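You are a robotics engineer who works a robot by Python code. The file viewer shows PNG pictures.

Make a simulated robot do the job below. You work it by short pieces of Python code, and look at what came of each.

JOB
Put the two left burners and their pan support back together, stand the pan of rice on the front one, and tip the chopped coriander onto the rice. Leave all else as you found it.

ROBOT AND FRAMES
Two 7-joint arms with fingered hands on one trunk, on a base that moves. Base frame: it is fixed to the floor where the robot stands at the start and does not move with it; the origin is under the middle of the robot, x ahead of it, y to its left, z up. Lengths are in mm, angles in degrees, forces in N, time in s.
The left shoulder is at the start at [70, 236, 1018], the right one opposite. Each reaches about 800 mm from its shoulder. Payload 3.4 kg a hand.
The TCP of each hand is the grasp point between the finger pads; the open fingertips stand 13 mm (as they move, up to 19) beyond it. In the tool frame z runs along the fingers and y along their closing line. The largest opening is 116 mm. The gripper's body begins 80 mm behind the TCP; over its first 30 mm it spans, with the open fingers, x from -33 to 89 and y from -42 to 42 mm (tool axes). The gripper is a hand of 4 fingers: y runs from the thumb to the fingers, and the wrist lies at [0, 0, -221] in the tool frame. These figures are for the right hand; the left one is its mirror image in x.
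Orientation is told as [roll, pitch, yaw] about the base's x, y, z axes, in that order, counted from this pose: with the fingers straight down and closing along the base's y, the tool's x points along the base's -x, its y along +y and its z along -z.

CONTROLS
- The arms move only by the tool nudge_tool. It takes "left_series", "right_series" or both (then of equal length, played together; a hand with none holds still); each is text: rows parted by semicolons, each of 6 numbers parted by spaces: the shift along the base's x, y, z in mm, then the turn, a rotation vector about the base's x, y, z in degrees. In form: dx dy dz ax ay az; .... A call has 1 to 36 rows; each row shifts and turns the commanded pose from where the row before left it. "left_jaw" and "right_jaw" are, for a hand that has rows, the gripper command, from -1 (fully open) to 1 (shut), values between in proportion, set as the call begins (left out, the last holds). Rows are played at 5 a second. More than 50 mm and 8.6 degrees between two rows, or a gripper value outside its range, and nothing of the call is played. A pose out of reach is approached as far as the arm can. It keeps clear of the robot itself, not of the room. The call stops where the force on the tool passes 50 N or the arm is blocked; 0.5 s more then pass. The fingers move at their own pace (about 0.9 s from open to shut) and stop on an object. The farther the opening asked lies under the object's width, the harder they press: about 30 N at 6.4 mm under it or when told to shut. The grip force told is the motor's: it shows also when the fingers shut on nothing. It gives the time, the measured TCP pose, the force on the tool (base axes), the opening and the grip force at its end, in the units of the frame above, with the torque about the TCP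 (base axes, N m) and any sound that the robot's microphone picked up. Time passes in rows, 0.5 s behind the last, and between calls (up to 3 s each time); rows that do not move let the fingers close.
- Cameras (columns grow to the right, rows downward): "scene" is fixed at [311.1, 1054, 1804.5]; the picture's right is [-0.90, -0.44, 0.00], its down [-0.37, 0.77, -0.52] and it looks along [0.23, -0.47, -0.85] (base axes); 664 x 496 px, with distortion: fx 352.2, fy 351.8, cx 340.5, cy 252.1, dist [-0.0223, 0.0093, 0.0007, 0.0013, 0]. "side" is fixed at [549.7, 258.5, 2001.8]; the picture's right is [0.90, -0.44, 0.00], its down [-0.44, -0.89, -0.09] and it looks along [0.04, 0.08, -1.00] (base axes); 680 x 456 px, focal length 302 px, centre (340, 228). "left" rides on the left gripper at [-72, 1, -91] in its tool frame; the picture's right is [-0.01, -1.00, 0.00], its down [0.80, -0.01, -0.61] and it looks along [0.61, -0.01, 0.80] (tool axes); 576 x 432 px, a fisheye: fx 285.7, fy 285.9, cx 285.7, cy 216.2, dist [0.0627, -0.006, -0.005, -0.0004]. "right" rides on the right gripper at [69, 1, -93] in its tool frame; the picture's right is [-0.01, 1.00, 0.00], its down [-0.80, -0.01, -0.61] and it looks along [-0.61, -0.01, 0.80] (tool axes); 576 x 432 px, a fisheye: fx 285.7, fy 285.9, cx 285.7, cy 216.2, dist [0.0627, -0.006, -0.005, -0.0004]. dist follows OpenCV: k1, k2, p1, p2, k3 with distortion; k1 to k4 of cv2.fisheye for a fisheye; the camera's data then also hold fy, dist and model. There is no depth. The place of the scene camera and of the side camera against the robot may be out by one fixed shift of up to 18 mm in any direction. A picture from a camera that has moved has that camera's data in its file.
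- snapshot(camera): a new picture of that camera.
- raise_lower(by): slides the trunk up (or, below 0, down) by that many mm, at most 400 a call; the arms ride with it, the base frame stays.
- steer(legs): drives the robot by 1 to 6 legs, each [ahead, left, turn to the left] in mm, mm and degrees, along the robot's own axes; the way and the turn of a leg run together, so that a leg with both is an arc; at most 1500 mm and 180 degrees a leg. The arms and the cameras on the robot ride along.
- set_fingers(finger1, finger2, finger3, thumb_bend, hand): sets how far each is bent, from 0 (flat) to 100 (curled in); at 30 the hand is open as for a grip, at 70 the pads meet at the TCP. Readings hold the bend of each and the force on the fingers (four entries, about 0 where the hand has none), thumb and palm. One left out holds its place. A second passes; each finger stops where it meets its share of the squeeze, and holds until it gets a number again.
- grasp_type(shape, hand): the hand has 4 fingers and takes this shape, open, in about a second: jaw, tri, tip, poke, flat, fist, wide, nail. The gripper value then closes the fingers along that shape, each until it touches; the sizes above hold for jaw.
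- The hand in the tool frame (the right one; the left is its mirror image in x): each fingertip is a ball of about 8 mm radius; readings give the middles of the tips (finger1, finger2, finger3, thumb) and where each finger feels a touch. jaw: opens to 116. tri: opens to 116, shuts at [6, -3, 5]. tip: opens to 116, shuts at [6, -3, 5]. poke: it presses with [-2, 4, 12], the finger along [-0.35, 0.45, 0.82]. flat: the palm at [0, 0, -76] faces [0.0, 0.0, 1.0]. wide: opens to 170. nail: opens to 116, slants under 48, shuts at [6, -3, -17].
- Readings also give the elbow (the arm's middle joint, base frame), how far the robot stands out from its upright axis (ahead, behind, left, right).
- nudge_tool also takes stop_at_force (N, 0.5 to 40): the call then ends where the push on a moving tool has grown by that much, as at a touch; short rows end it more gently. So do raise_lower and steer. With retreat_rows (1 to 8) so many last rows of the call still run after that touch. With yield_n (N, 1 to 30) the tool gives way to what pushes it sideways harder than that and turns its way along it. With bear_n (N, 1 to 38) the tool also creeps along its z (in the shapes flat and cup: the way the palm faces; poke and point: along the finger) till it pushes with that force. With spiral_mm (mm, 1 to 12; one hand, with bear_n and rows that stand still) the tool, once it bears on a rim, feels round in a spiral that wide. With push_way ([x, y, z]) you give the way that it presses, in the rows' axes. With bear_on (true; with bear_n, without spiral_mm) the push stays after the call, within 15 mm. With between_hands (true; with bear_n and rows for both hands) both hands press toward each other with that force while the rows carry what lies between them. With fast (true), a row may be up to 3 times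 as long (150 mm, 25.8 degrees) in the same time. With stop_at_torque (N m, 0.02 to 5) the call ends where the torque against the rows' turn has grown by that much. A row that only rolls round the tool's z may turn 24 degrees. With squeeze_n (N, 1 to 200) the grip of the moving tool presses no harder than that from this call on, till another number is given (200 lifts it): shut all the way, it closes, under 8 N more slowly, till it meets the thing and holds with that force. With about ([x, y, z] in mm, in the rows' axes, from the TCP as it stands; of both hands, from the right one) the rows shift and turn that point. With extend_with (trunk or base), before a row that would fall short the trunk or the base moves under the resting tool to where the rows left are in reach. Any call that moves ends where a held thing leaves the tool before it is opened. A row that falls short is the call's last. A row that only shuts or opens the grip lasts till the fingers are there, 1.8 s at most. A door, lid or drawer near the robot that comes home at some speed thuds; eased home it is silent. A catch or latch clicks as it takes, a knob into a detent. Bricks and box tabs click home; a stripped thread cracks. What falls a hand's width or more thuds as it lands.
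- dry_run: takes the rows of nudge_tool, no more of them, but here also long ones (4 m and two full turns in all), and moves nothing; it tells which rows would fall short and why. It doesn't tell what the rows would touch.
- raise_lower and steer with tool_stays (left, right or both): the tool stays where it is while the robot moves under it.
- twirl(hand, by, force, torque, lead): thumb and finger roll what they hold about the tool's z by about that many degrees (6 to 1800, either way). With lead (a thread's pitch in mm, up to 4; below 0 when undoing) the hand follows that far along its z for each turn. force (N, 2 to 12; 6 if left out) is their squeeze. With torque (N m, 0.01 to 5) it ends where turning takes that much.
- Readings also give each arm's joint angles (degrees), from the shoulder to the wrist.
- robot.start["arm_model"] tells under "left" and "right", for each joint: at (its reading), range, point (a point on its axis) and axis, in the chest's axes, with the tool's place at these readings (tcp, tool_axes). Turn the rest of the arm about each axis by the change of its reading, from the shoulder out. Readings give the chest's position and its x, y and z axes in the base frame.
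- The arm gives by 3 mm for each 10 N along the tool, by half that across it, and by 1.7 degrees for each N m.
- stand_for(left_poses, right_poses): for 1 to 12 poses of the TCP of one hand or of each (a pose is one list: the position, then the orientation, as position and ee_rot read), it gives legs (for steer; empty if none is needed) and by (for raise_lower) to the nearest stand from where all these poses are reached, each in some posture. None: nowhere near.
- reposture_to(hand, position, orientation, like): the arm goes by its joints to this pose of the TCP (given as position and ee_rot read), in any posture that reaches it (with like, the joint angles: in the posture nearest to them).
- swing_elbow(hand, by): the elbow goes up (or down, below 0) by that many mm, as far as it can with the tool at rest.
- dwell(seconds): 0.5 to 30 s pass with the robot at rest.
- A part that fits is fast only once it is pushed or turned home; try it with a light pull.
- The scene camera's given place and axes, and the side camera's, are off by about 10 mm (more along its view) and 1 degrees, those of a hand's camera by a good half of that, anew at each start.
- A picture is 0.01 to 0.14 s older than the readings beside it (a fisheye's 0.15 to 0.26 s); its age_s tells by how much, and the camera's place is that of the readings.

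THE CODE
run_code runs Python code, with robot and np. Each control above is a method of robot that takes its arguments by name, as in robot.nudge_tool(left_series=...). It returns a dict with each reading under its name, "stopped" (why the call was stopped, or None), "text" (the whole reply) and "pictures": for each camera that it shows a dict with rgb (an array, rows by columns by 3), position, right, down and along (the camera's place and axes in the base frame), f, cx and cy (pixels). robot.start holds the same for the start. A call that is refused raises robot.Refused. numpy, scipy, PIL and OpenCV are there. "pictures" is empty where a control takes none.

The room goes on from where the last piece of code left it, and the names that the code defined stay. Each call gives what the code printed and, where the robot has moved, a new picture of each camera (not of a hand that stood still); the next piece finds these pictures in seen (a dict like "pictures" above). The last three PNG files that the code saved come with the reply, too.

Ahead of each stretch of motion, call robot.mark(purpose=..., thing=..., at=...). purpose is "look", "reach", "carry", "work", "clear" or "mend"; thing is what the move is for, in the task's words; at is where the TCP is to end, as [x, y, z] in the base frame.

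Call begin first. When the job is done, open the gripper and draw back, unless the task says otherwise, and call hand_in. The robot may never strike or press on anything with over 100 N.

Request:
begin()

```text
The code runs in /workdir/runs/start0.
time: 0.0
left_position: [448.0, 182.4, 1116.6]
left_ee_rot: [0.0, 0.2, 0.0]
left_force: [0.3, -0.8, -0.6]
left_moment: [0.01, 0.01, 0.02]
left_opening: 115.7
left_grasp_force: 0.0
left_shape: jaw
left_bend: [30.0, 30.0, 30.0, 30.0]
left_finger forces: [0.0, 0.0, 0.1, 0.1, 0.0, 0.1]
left_fingertips: [[-19.5, 66.7, 5.2], [18.3, 65.6, 4.8], [18.9, -66.2, 5.0], [-18.8, -65.7, 4.9]]
left_joint angles: [137.5, 32.1, -100.7, 73.5, -54.6, 115.2, -44.4]
left_elbow: [238.8, 359.4, 1199.3]
right_position: [508.3, -204.0, 1139.4]
right_ee_rot: [0.0, 0.0, 0.0]
right_force: [-0.8, 0.7, -0.3]
right_moment: [0.0, 0.0, -0.01]
right_opening: 115.8
right_grasp_force: 0.0
right_shape: jaw
right_bend: [30.0, 30.0, 30.0, 30.0]
right_finger forces: [0.1, 0.0, 0.0, 0.0, 0.0, 0.0]
right_fingertips: [[18.6, 65.8, 4.7], [-18.6, 66.2, 5.0], [-19.1, -66.1, 4.9], [19.0, -66.2, 4.7]]
right_joint angles: [140.8, 16.5, -122.5, 44.1, -46.1, 115.1, 113.3]
right_elbow: [252.2, -291.5, 1217.4]
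trunk travel left (down, up): [-524.0, 416.0]
robot x, y, heading: [0.4, -1.7, 0.2]
stands out: [556.0, 263.0, 429.0, 365.0]
chest position: [2.7, 0.9, 1017.3]
chest axes: [[1.0, 0.0, -0.0028], [0.0, 1.0, -0.0001], [0.0028, 0.0001, 1.0]]
at 0 s; pictures: scene, right, left, side
```

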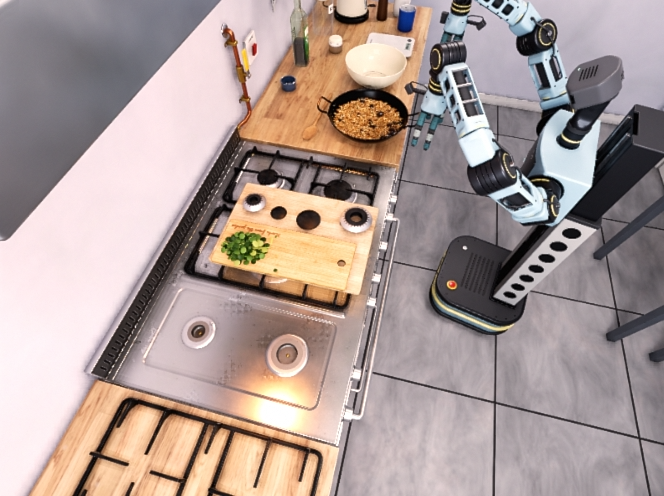

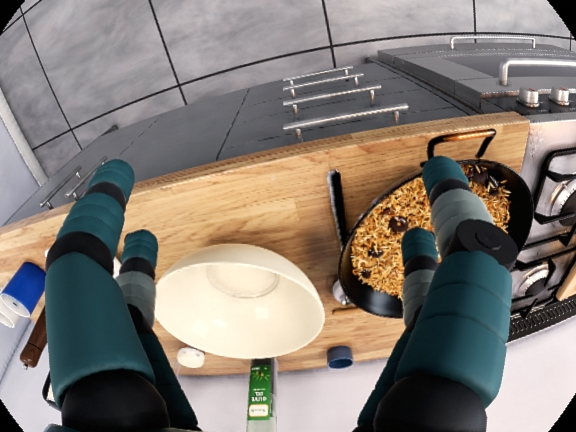

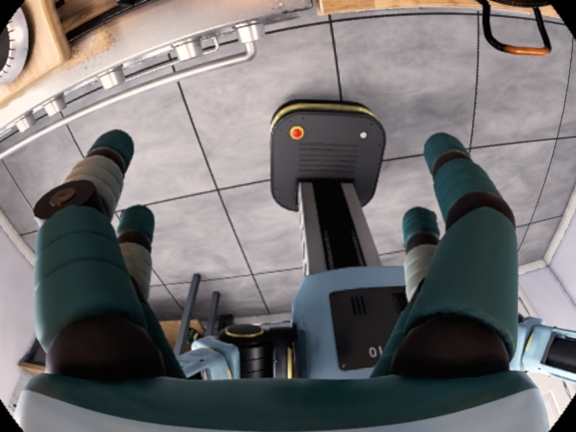

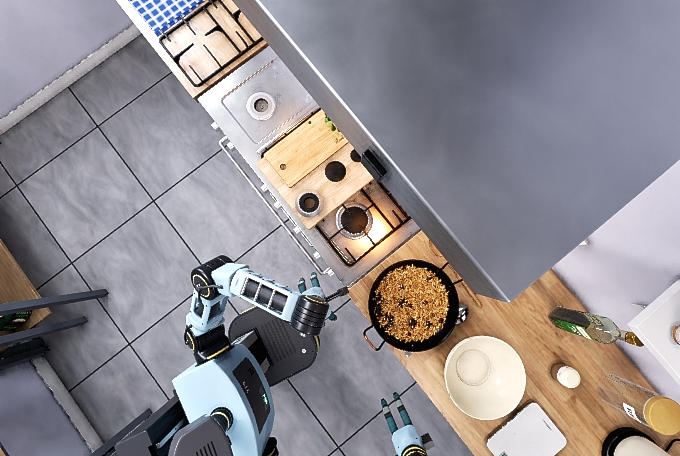

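```python
from PIL import Image
import cv2, os
print(os.getcwd(), os.listdir('.'))
S=robot.start
print(S.keys())
for k,v in S['pictures'].items():
    print(k,{a:(b if a!='rgb' else b.shape) for a,b in v.items()})
print(S['arm_model'])
def crop(p,box,s,name):
    im=Image.fromarray(p['rgb']).crop(box)
    im=im.resize((int(im.width*s),int(im.height*s)),Image.BICUBIC); im.save(name)
P0=S['pictures']
crop(P0['scene'],(170,130,420,330),5,'a.png')
crop(P0['scene'],(60,270,380,496),4,'b.png')
crop(P0['side'],(140,0,440,290),4,'c.png')
```

```text
/workdir/runs/start0 ['now.json', '.link', '.new', '.mark', '.shown', 'printed.txt', 'pics']
dict_keys(['stopped', 'text', 'time', 'left_position', 'left_ee_rot', 'left_force', 'left_moment', 'left_opening', 'left_grasp_force', 'left_shape', 'left_bend', 'left_finger forces', 'left_fingertips', 'left_joint angles', 'left_elbow', 'right_position', 'right_ee_rot', 'right_force', 'right_moment', 'right_opening', 'right_grasp_force', 'right_shape', 'right_bend', 'right_finger forces', 'right_fingertips', 'right_joint angles', 'right_elbow', 'trunk travel left (down, up)', 'robot x, y, heading', 'stands out', 'chest position', 'chest axes', 'pictures', 'arm_model'])
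scene {'position': array([ 311.1, 1054. , 1804.5]), 'right': array([-0.898 , -0.4399,  0.    ]), 'down': array([-0.3749,  0.7652, -0.5233]), 'along': array([ 0.2302, -0.47  , -0.8521]), 'f': 352.2, 'cx': 340.5, 'cy': 252.1, 'fy': 351.8, 'dist': array([-0.0223,  0.0093,  0.0007,  0.0013,  0.    ]), 'model': 'radial', 'age_s': 0.032, 'rgb': (496, 664, 3)}
right {'position': array([ 438.9, -203.7, 1232.8]), 'right': array([8.5e-03, 1.0e+00, 6.0e-04]), 'down': array([ 0.7959, -0.0071,  0.6054]), 'along': array([ 0.6054, -0.0048, -0.7959]), 'f': 285.7, 'cx': 285.7, 'cy': 216.2, 'fy': 285.9, 'dist': array([ 0.0627, -0.006 , -0.005 , -0.0004]), 'model': 'fisheye', 'age_s': 0.193, 'rgb': (432, 576, 3)}
left {'position': array([ 519.3,  184.6, 1208. ]), 'right': array([ 7.9e-03, -1.0e+00, -2.0e-04]), 'down': array([-0.795 , -0.0065,  0.6066]), 'along': array([-0.6066, -0.0046, -0.795 ]), 'f': 285.7, 'cx': 285.7, 'cy': 216.2, 'fy': 285.9, 'dist': array([ 0.0627, -0.006 , -0.005 , -0.0004]), 'model': 'fisheye', 'age_s': 0.203, 'rgb': (432, 576, 3)}
side {'position': array([ 549.7,  258.5, 2001.8]), 'right': array([ 0.8979, -0.4402,  0.    ]), 'down': array([-0.4384, -0.8943, -0.0901]), 'along': array([ 0.0397,  0.0809, -0.9959]), 'f': 301.8, 'cx': 340.0, 'cy': 228.0, 'age_s': 0.036, 'rgb': (456, 680, 3)}
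{'left': {'at': [137.52, 32.15, -100.71, 73.49, -54.61, 115.19, -44.41], 'range': [[-66.0, 170.0], [-23.0, 147.0], [-147.0, 147.0], [2.0, 144.0], [-164.0, 164.0], [-115.0, 115.0], [-172.0, 172.0]], 'point': [[67.1, 169.1, 0.3], [67.1, 236.0, 0.3], [113.9, 279.6, 51.7], [237.0, 357.6, 179.1], [310.0, 316.2, 235.8], [440.3, 182.8, 324.2], [440.6, 182.8, 269.2]], 'axis': [[0.0, -1.0, -0.0001], [-0.7394, -0.0001, 0.6732], [-0.57, -0.532, -0.6261], [0.66, 0.1574, -0.7346], [-0.6312, 0.6465, -0.4285], [0.7144, 0.6998, 0.0034], [-0.0047, -0.0001, 1.0]], 'slides': [False, False, False, False, False, False, False], 'tcp': [441.3, 182.8, 102.8], 'tool_axes': [[-1.0, 0.0, -0.0047], [0.0, 1.0, 0.0001], [0.0047, 0.0001, -1.0]]}, 'right': {'at': [140.76, 16.5, -122.51, 44.08, -46.13, 115.09, 113.33], 'range': [[-66.0, 170.0], [-23.0, 147.0], [-147.0, 147.0], [2.0, 144.0], [-164.0, 164.0], [-115.0, 115.0], [-172.0, 172.0]], 'point': [[67.1, -169.3, 0.3], [67.1, -236.2, 0.3], [116.7, -259.5, 61.3], [248.7, -290.8, 199.4], [329.6, -278.3, 259.0], [500.8, -204.3, 347.5], [501.1, -204.3, 292.5]], 'axis': [[0.0, -1.0, -0.0001], [0.7763, 0.0001, -0.6303], [0.6043, -0.2842, 0.7443], [-0.5584, 0.5152, 0.6501], [0.8294, 0.3584, 0.4284], [-0.3959, 0.9183, -0.0017], [0.0051, 0.0003, -1.0]], 'slides': [False, False, False, False, False, False, False], 'tcp': [501.9, -204.2, 126.1], 'tool_axes': [[-1.0, 0.0001, -0.0051], [0.0001, 1.0, 0.0003], [0.0051, 0.0003, -1.0]]}}
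at 0 s; pictures: a.png, b.png, c.png
```

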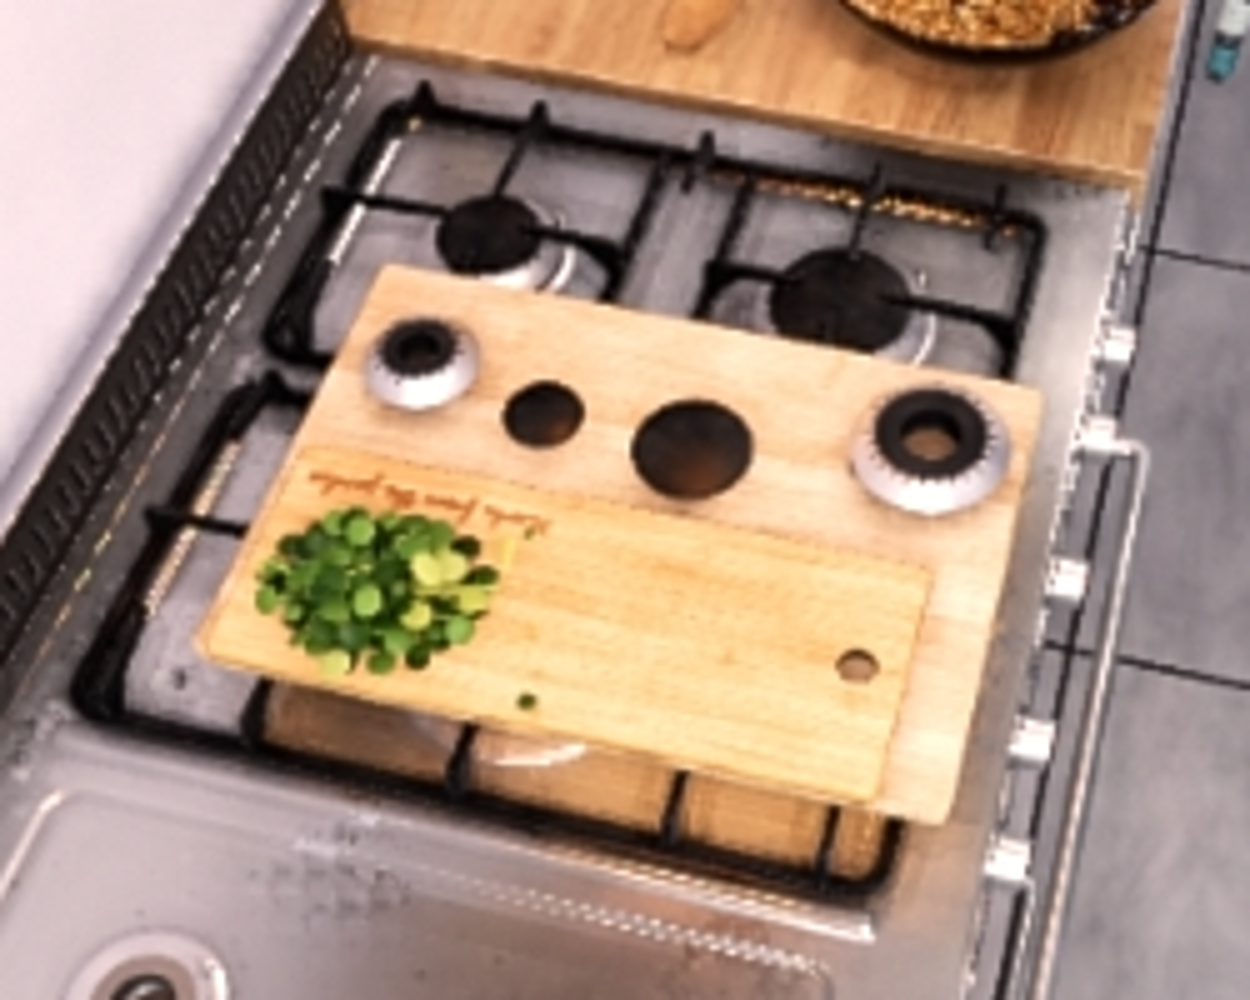

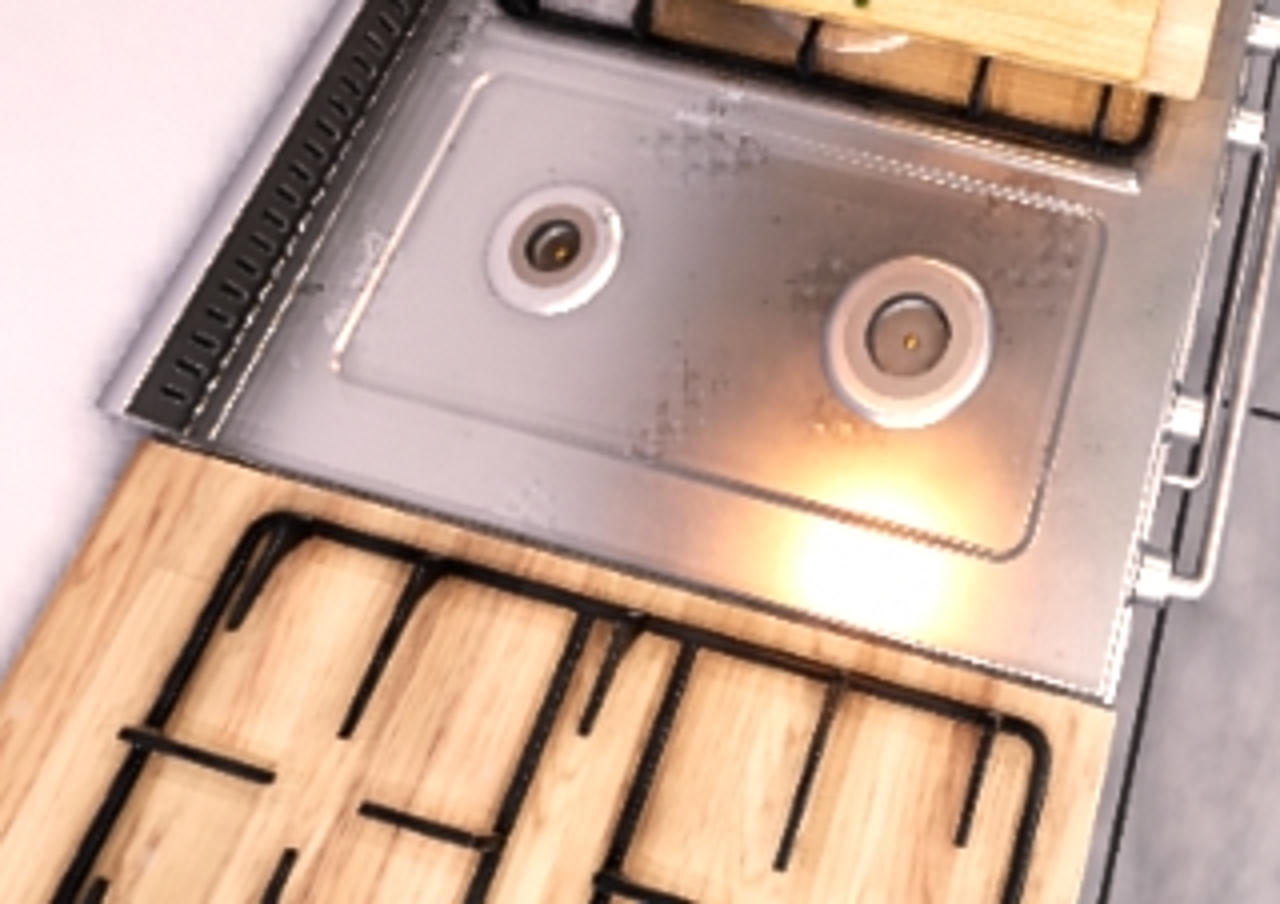

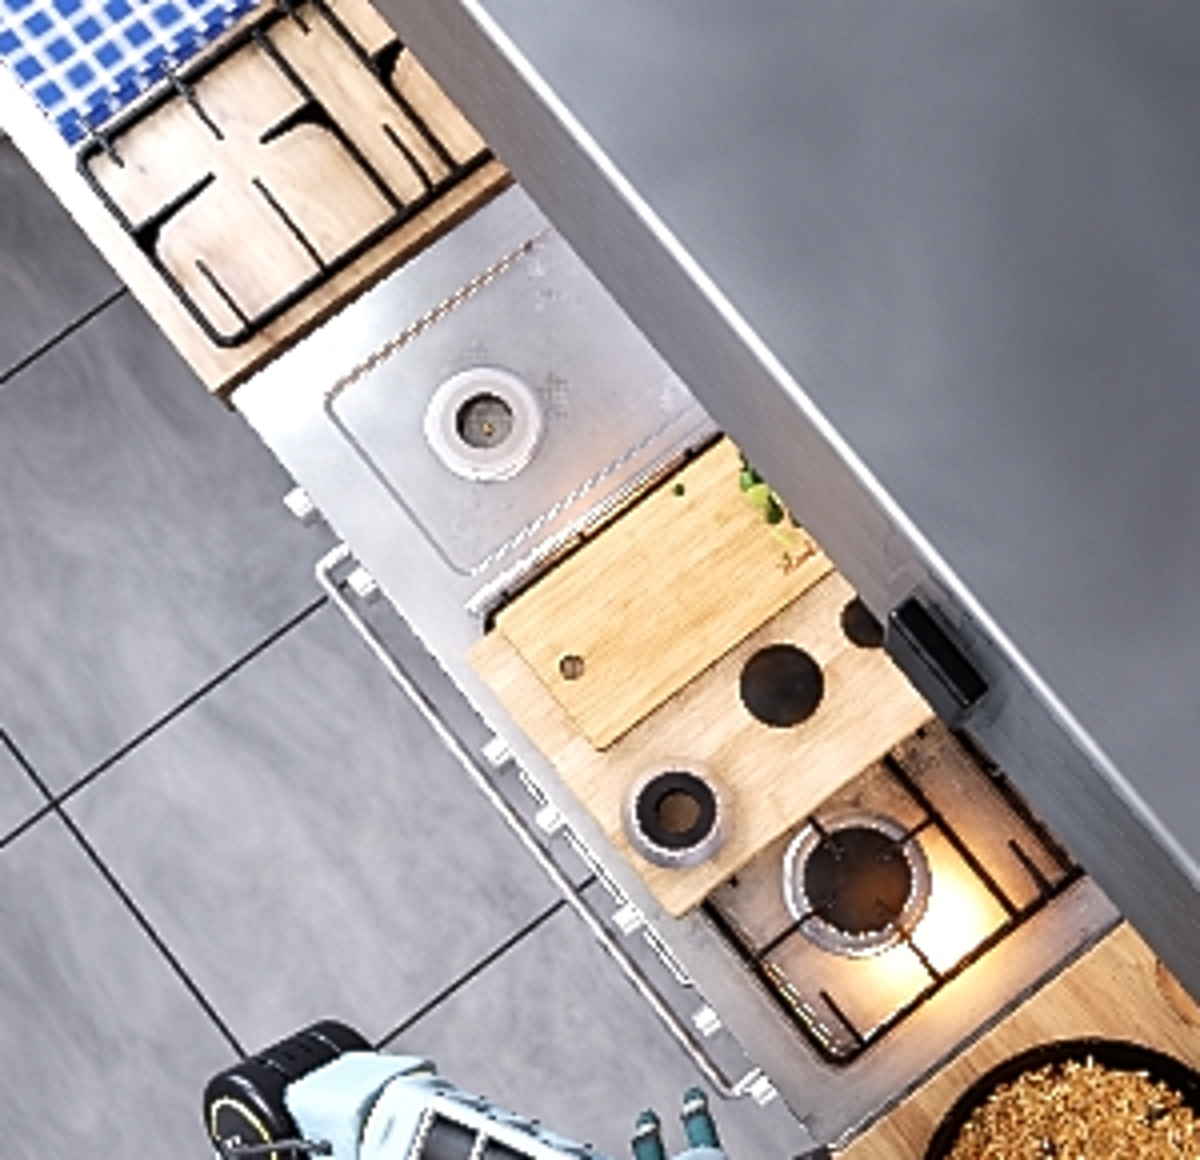

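```python
from scipy.spatial.transform import Rotation as Rot
from PIL import ImageDraw
np.set_printoptions(precision=1,suppress=True,linewidth=160)
def camR(p): 
    R=np.array([p['right'],p['down'],p['along']],float)
    u,s,vt=np.linalg.svd(R); return u@vt
def Kof(p): return np.array([[p['f'],0,p['cx']],[0,p.get('fy',p['f']),p['cy']],[0,0,1.]])
def ray(p,uv):
    uv=np.array(uv,float).reshape(-1,1,2)
    if p.get('model')=='fisheye': n=cv2.fisheye.undistortPoints(uv,Kof(p),np.array(p['dist'],float))
    else: n=cv2.undistortPoints(uv,Kof(p),np.array(p.get('dist',np.zeros(5)),float))
    n=n.reshape(-1,2); d=np.c_[n,np.ones(len(n))]@camR(p)
    d/=np.linalg.norm(d,axis=1)[:,None]
    return d[0] if len(d)==1 else d
def proj(p,X):
    X=np.array(X,float); sh=X.shape[:-1]; c=(X.reshape(-1,3)-p['position'])@camR(p).T
    if p.get('model')=='fisheye':
        r=np.hypot(c[:,0],c[:,1]); th=np.arctan2(r,c[:,2]); k=p['dist']
        td=th*(1+k[0]*th**2+k[1]*th**4+k[2]*th**6+k[3]*th**8)
        x=c[:,0]/np.maximum(r,1e-9)*td; y=c[:,1]/np.maximum(r,1e-9)*td
        x[th>1.45]=1e3
    else:
        x=c[:,0]/c[:,2]; y=c[:,1]/c[:,2]
        if 'dist' in p:
            k1,k2,p1,p2,k3=p['dist']; r2=x*x+y*y; f=1+k1*r2+k2*r2**2+k3*r2**3
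            x,y=x*f+2*p1*x*y+p2*(r2+2*x*x), y*f+p1*(r2+2*y*y)+2*p2*x*y
    return np.stack([x*p['f']+p['cx'],y*p.get('fy',p['f'])+p['cy']],-1).reshape(sh+(2,))
def onz(p,uv,z):
    d=ray(p,uv); 
    if d.ndim==1: return p['position']+d*(z-p['position'][2])/d[2]
    return p['position']+d*((z-p['position'][2])/d[:,2])[:,None]
def tri(*obs):
    A=np.zeros((3,3));b=np.zeros(3);L=[]
    for p,uv in obs:
        d=ray(p,uv);M=np.eye(3)-np.outer(d,d);A+=M;b+=M@p['position'];L.append((M,p['position']))
    X=np.linalg.solve(A,b)
    return X,np.array([np.linalg.norm(M@(X-o)) for M,o in L])
def cp(box,s,xy): return (box[0]+(xy[0]+.5)/s-.5, box[1]+(xy[1]+.5)/s-.5)
sc,sd=P0['scene'],P0['side']
A=lambda x,y:cp((170,130),5,(x,y)); B=lambda x,y:cp((60,270),4,(x,y)); C=lambda x,y:cp((140,0),4,(x,y))
for n,a,b in [('jet front',B(910,343),C(487,429)),('hole',A(857,665),C(571,667)),('bigcap',A(692,449),C(782,685)),('bigcrown top',A(928,430),C(676,810)),
 ('board FL',A(945,822),C(468,652)),('board FR',A(1040,390),C(677,917)),('small board FR',A(935,570),C(603,750)),('leaf',A(527,701),C(679,490)),
 ('hob FL',B(1112,703),C(232,400)),('right front cap',A(841,300),C(857,880)),('hob FR',A(1135,188),C(830,1150)),('finger tip',B(780,868),C(256,180)),('finger tip2',B(960,845),C(200,262))]:
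    print(n,*tri((sc,a),(sd,b)))
crop(P0['side'],(330,230,560,456),5,'a.png')
crop(P0['scene'],(270,0,470,170),6,'b.png')
crop(P0['right'],(300,100,576,360),4,'c.png')
```

```text
jet front [534.2 893.5 907.1] [5.8 5.8]
hole [512.  625.2 977.2] [7. 7.]
bigcap [668.5 532.  968.3] [4.8 4.8]
bigcrown top [540.8 469.9 987. ] [8. 8.]
board FL [434.2 682.3 961.6] [5.6 5.6]
board FR [500.6 390.6 957.6] [8.1 8.1]
small board FR [503.3 547.6 970.9] [4.8 4.8]
leaf [661.9 725.4 981. ] [4.1 4.1]
hob FL [ 330.5 1018.4  916.1] [4.9 4.9]
right front cap [657.  353.4 924.1] [6.6 6.6]
hob FR [527.8 146.1 898. ] [5.6 5.6]
finger tip [ 444.7 1157.7  976. ] [4. 4.]
finger tip2 [ 368.9 1109.9  974. ] [5.2 5.2]
at 0 s; pictures: a.png, b.png, c.png
```

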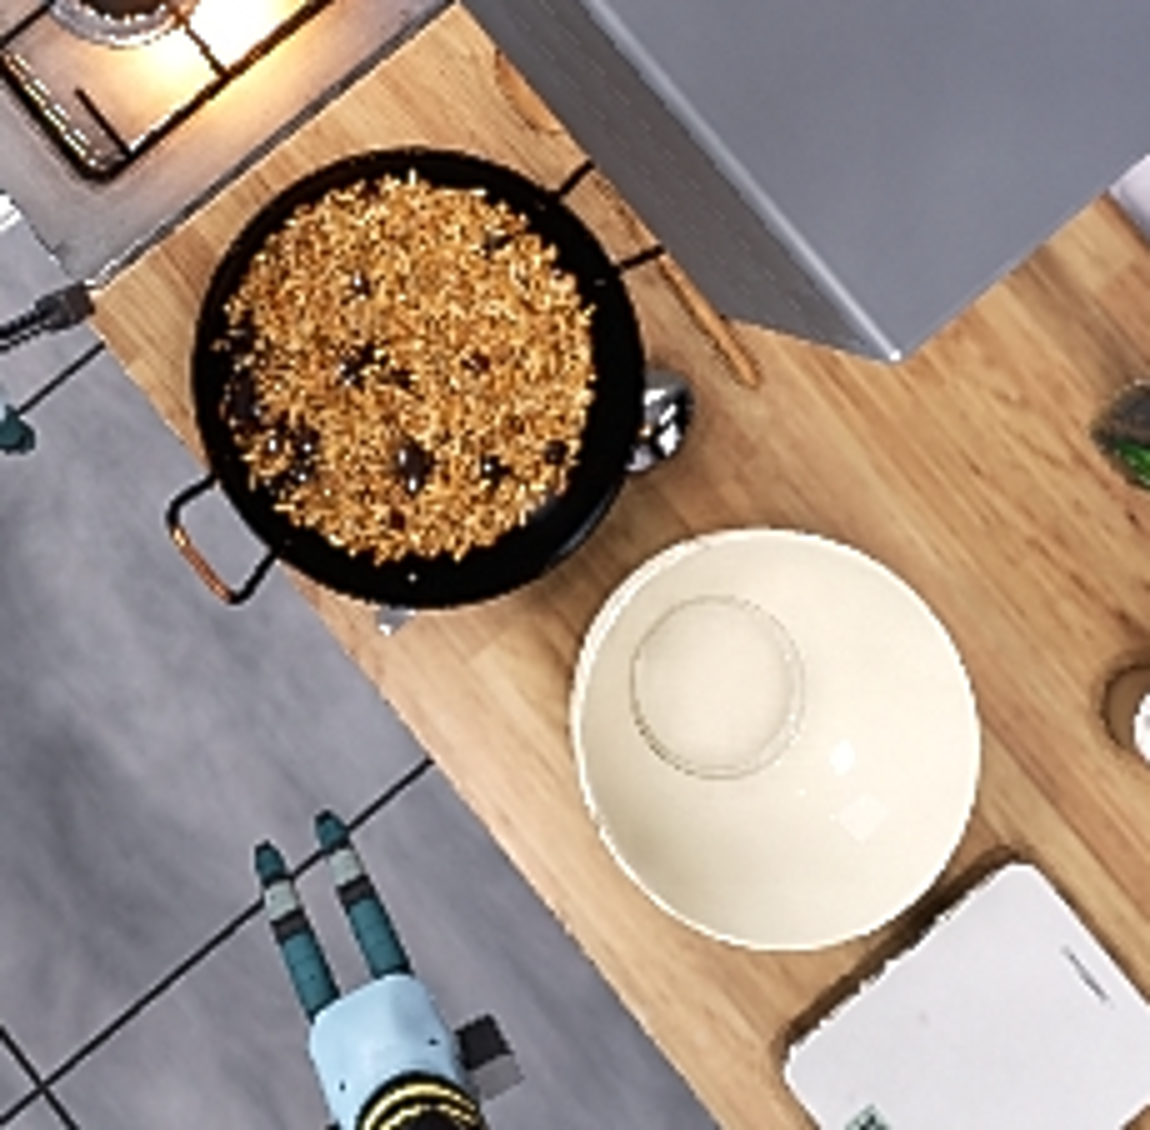

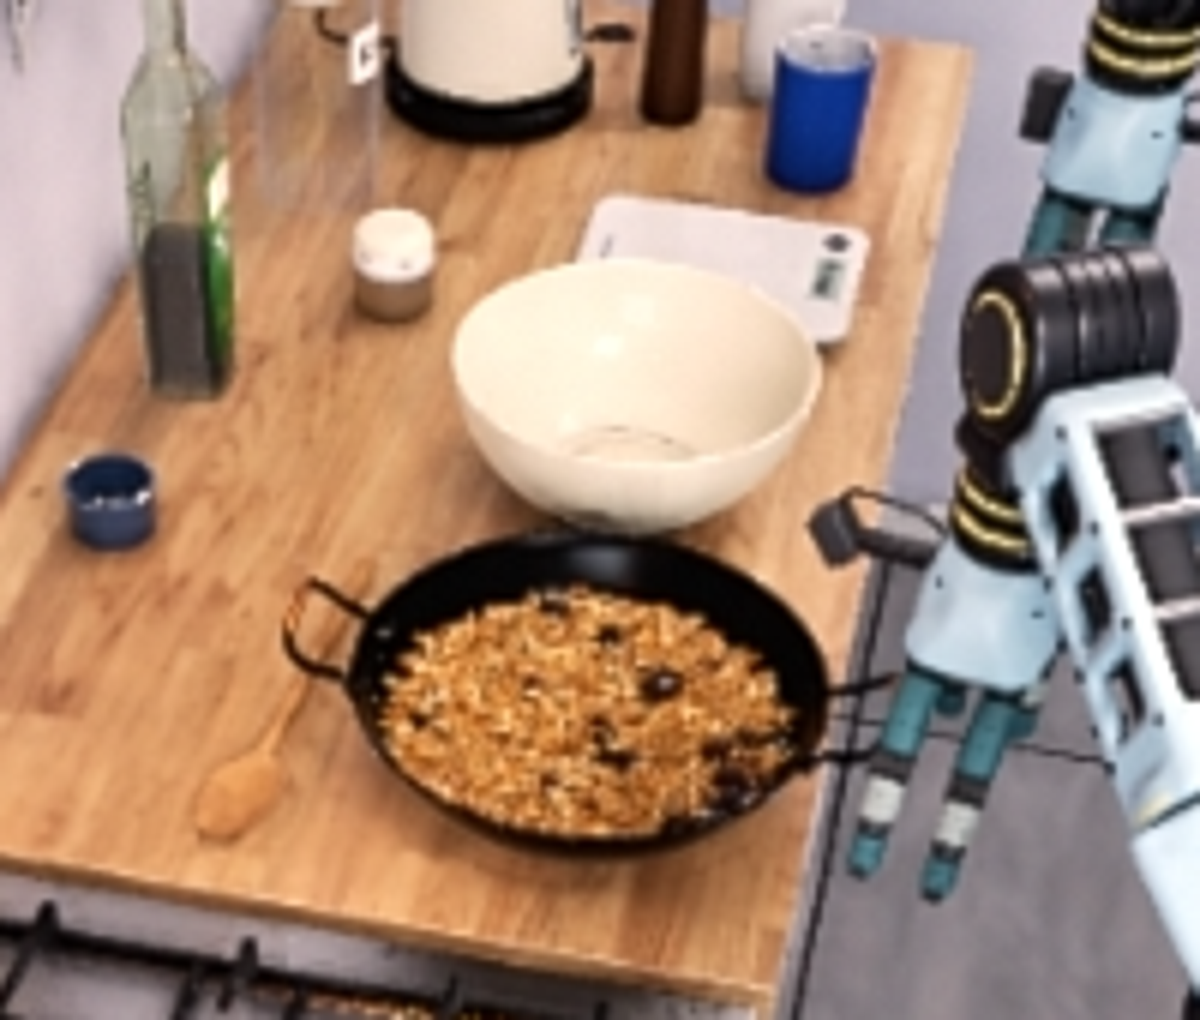

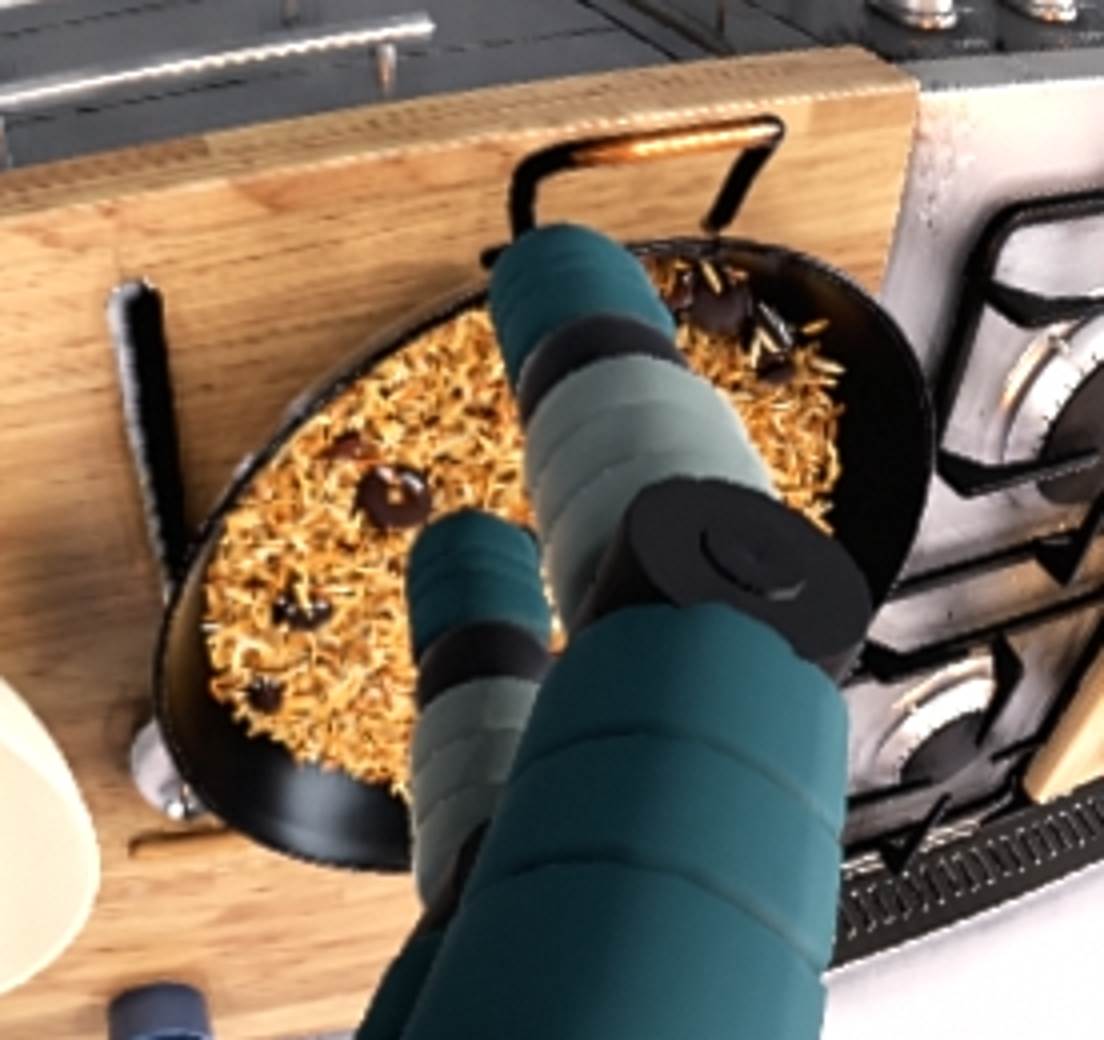

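```python
def gcrop(p,box,s,name,step=10,marks=None,grid=True):
    im=Image.fromarray(p['rgb']).crop(box); im=im.resize((int(im.width*s),int(im.height*s)),Image.BICUBIC)
    d=ImageDraw.Draw(im)
    if grid:
        for x in range((box[0]//step+1)*step,box[2],step):
            X=(x-box[0]+.5)*s-.5; d.line([(X,0),(X,8)],fill=(255,0,0)); d.text((X-8,9),str(x),fill=(255,0,0))
        for y in range((box[1]//step+1)*step,box[3],step):
            Y=(y-box[1]+.5)*s-.5; d.line([(0,Y),(8,Y)],fill=(255,0,0)); d.text((10,Y-5),str(y),fill=(255,0,0))
    if marks is not None:
        for m in np.array(marks).reshape(-1,2):
            X=(m[0]-box[0]+.5)*s-.5;Y=(m[1]-box[1]+.5)*s-.5; d.ellipse([X-2,Y-2,X+2,Y+2],outline=(255,0,255),fill=(255,0,255))
    im.save(name)
R0=np.diag([-1.,1,-1])
def Rtool(rpy): return Rot.from_euler('xyz',rpy,degrees=True).as_matrix()@R0
def tips(r,h): return np.array(r[h+'_position'])+np.array(r[h+'_fingertips'])@Rtool(r[h+'_ee_rot']).T
T=np.r_[tips(S,'left'),tips(S,'right')]
print(T)
gcrop(sc,(370,0,520,170),7,'a.png',marks=proj(sc,T))
gcrop(sd,(270,250,450,456),6,'b.png',marks=proj(sd,T))
gcrop(P0['left'],(0,0,576,300),2.5,'c.png',step=20,marks=proj(P0['left'],T[:4]))
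```

```text
[[ 467.5  249.1 1111.3]
 [ 429.7  248.  1111.9]
 [ 429.1  116.2 1111.7]
 [ 466.8  116.7 1111.6]
 [ 489.7 -138.2 1134.7]
 [ 526.9 -137.8 1134.4]
 [ 527.4 -270.1 1134.5]
 [ 489.3 -270.2 1134.7]]
at 0 s; pictures: a.png, b.png, c.png
```

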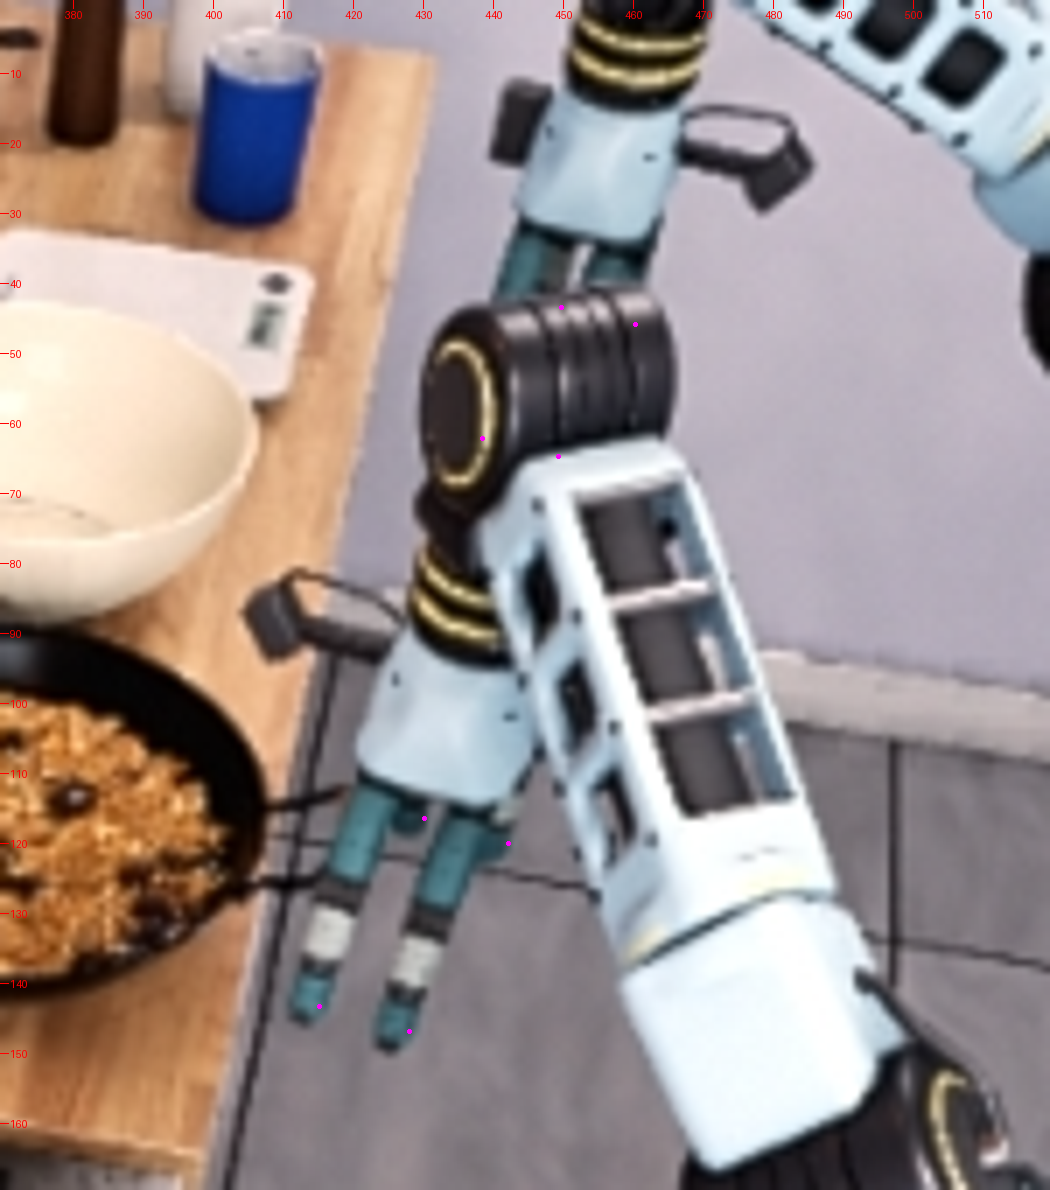

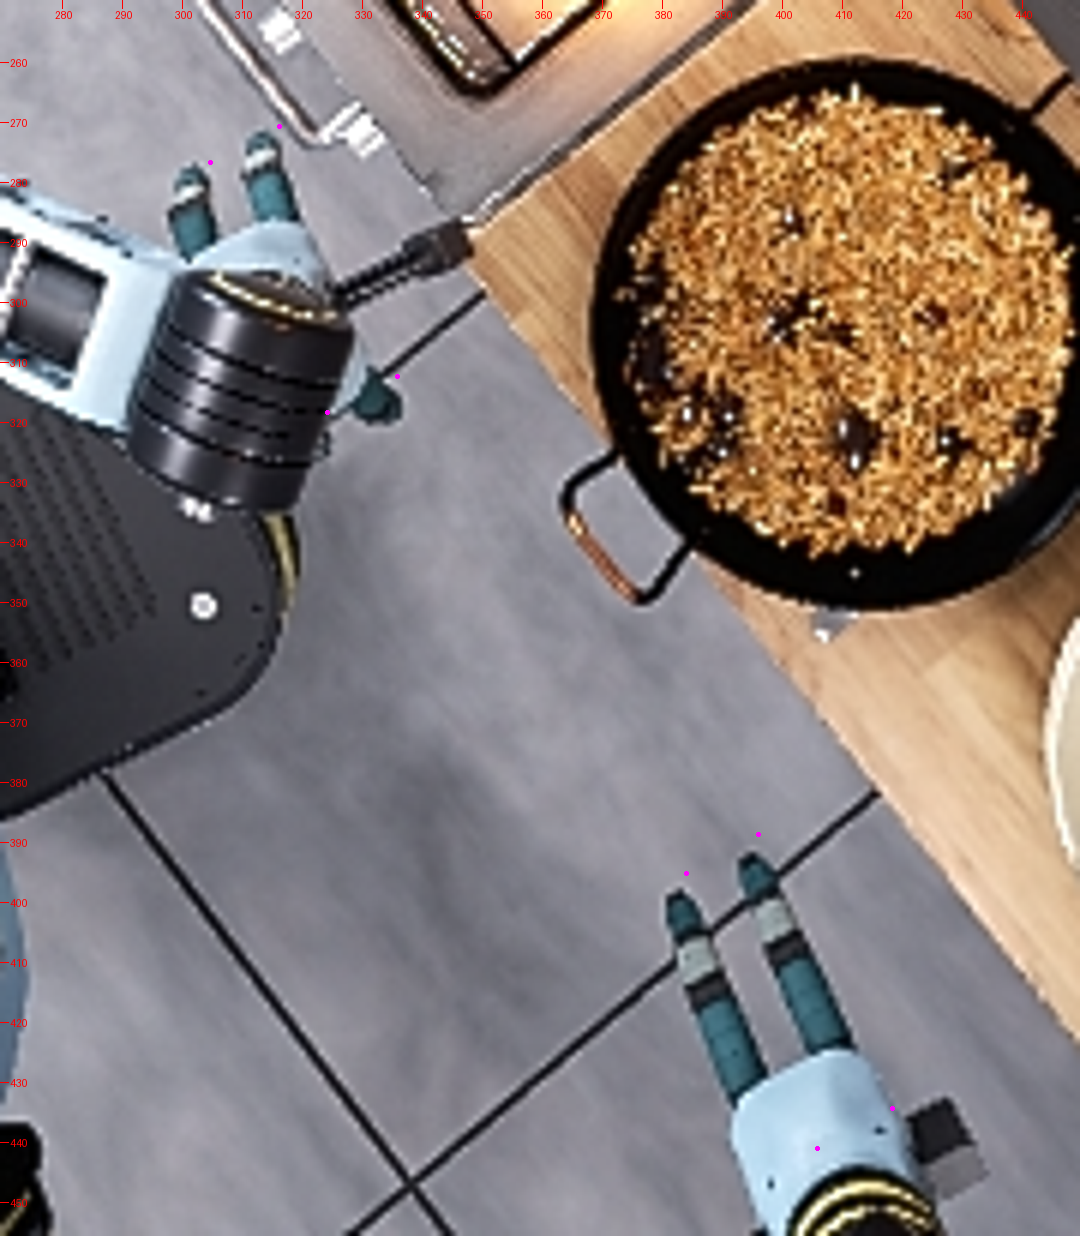

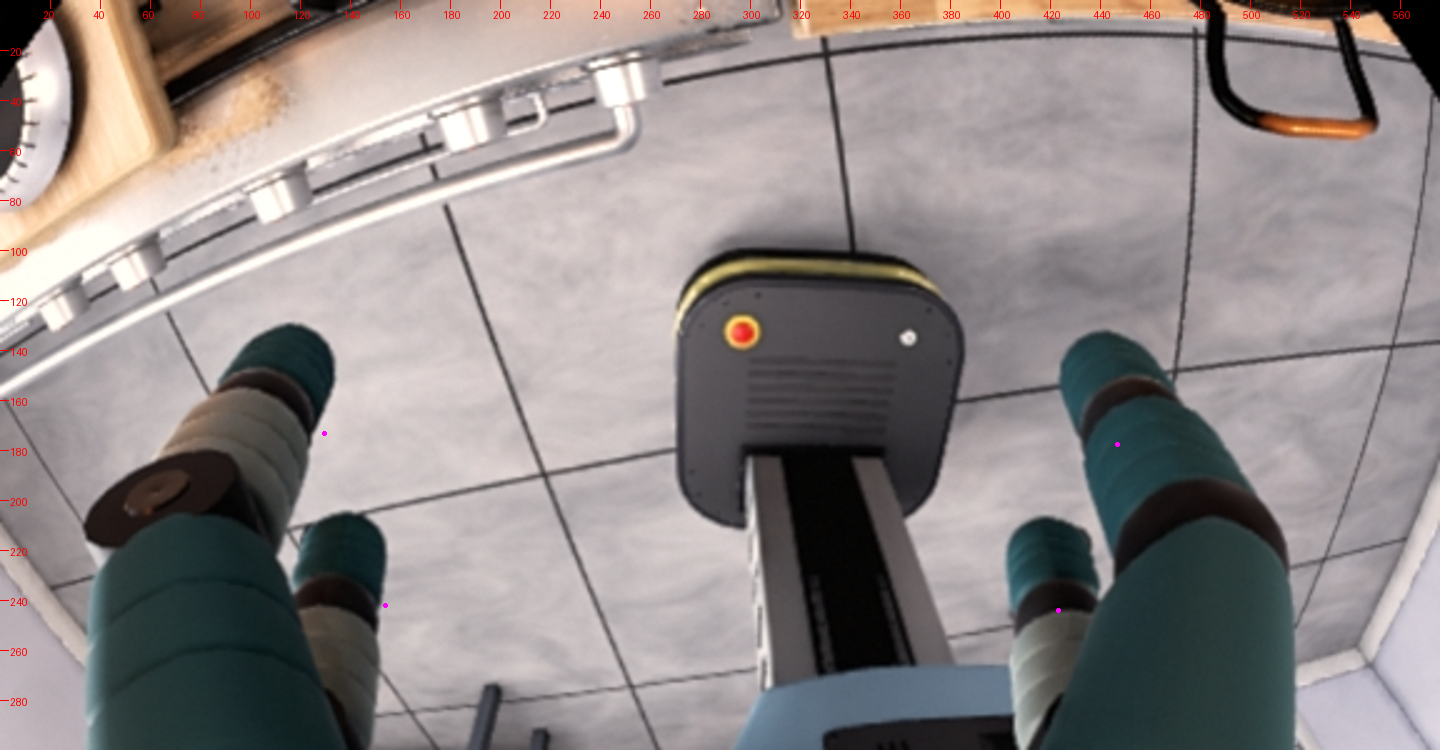

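```python
gcrop(P0['right'],(60,130,500,290),3,'a.png',step=20,marks=proj(P0['right'],T[4:]))
gcrop(P0['left'],(60,110,500,270),3,'b.png',step=20,marks=proj(P0['left'],T[:4]))
gcrop(P0['right'],(0,0,576,432),2.5,'c.png',step=20)
print(proj(P0['right'],T[4:]),proj(P0['left'],T[:4]))
```

```text
[[443.3 169.7]
 [421.4 236.6]
 [152.4 239.3]
 [128.  171.3]] [[129.3 173.1]
 [153.9 242. ]
 [423.  244. ]
 [446.6 177.4]]
at 0 s; pictures: a.png, b.png, c.png
```

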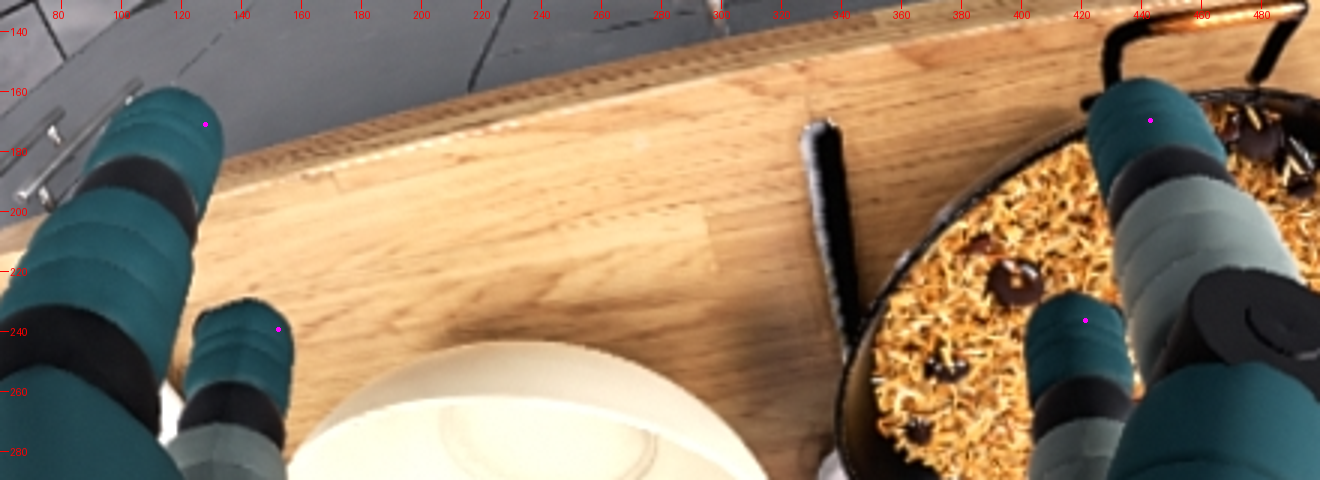

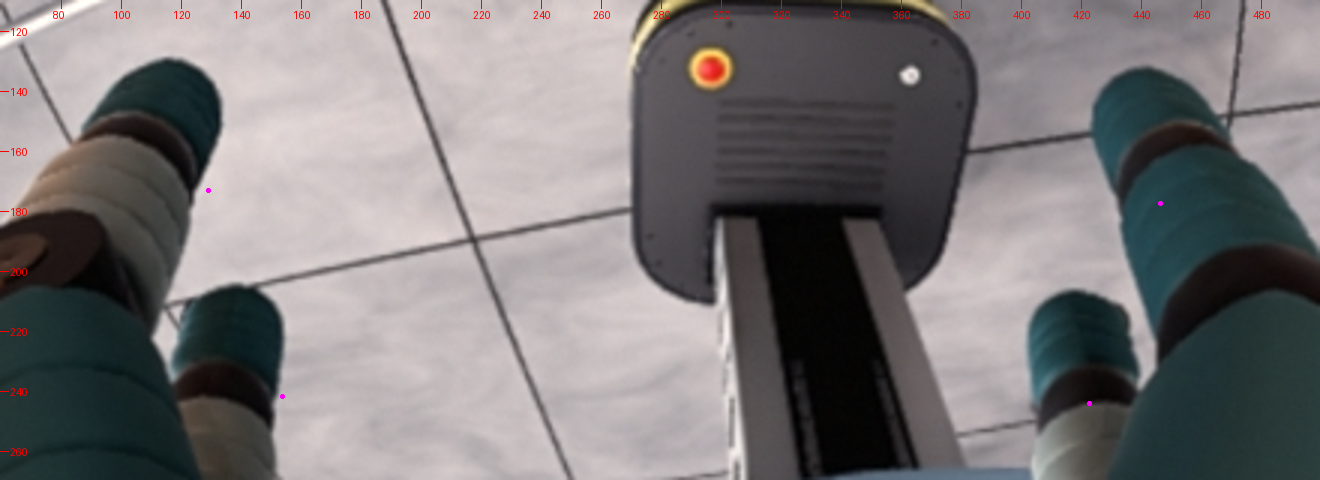

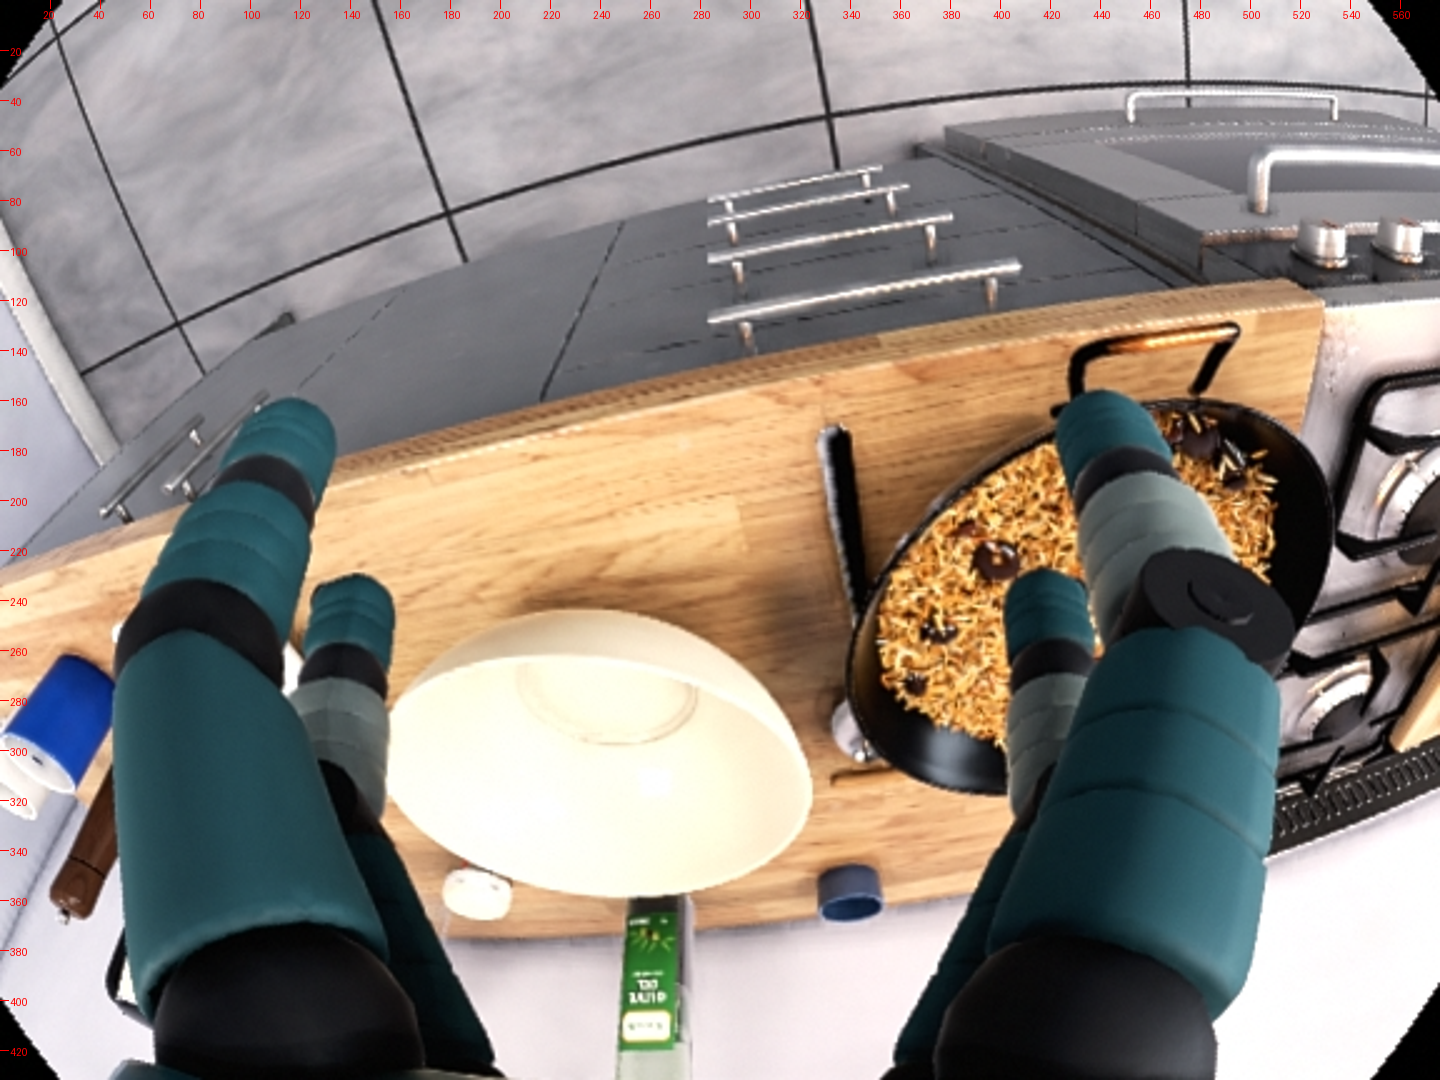

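```python
def ortho(p,z,u0,u1,v0,v1,s,ang=12.7,img=None):
    # picture: up = +u (into the wall), left = +v
    us=u1-np.arange(int((u1-u0)*s))/s; vs=v1-np.arange(int((v1-v0)*s))/s
    U,V=np.meshgrid(us,vs,indexing='ij'); a=np.radians(ang)
    X=np.stack([U*np.cos(a)-V*np.sin(a),U*np.sin(a)+V*np.cos(a),np.full_like(U,z)],-1)
    q=proj(p,X).astype(np.float32)
    return cv2.remap(p['rgb'] if img is None else img,q[...,0],q[...,1],cv2.INTER_CUBIC)
def ogrid(a,u0,u1,v0,v1,s,step=50,lines=True,marks=None):
    im=Image.fromarray(a); d=ImageDraw.Draw(im,'RGBA')
    for v in range(int(np.ceil(v0/step))*step,int(v1),step):
        x=(v1-v)*s; d.line([(x,0),(x,im.height if lines else 8)],fill=(0,200,255,70 if lines else 255)); d.text((x+2,2),str(v),fill=(255,0,0))
    for u in range(int(np.ceil(u0/step))*step,int(u1),step):
        y=(u1-u)*s; d.line([(0,y),(im.width if lines else 8,y)],fill=(0,200,255,70 if lines else 255)); d.text((2,y+2),str(u),fill=(255,0,0))
    if marks is not None:
        for m in marks:
            x=(v1-m[1])*s;y=(u1-m[0])*s; r=m[2]*s if len(m)>2 else 2
            d.ellipse([x-r,y-r,x+r,y+r],outline=(255,0,255))
    return im
for n,k in [('a.png','scene'),('b.png','side'),('c.png','left')]:
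    ogrid(ortho(P0[k],0,-1300,800,-1400,1900,.4),-1300,800,-1400,1900,.4,200,False).save(n)
```

```text
at 0 s; pictures: a.png, b.png, c.png
```

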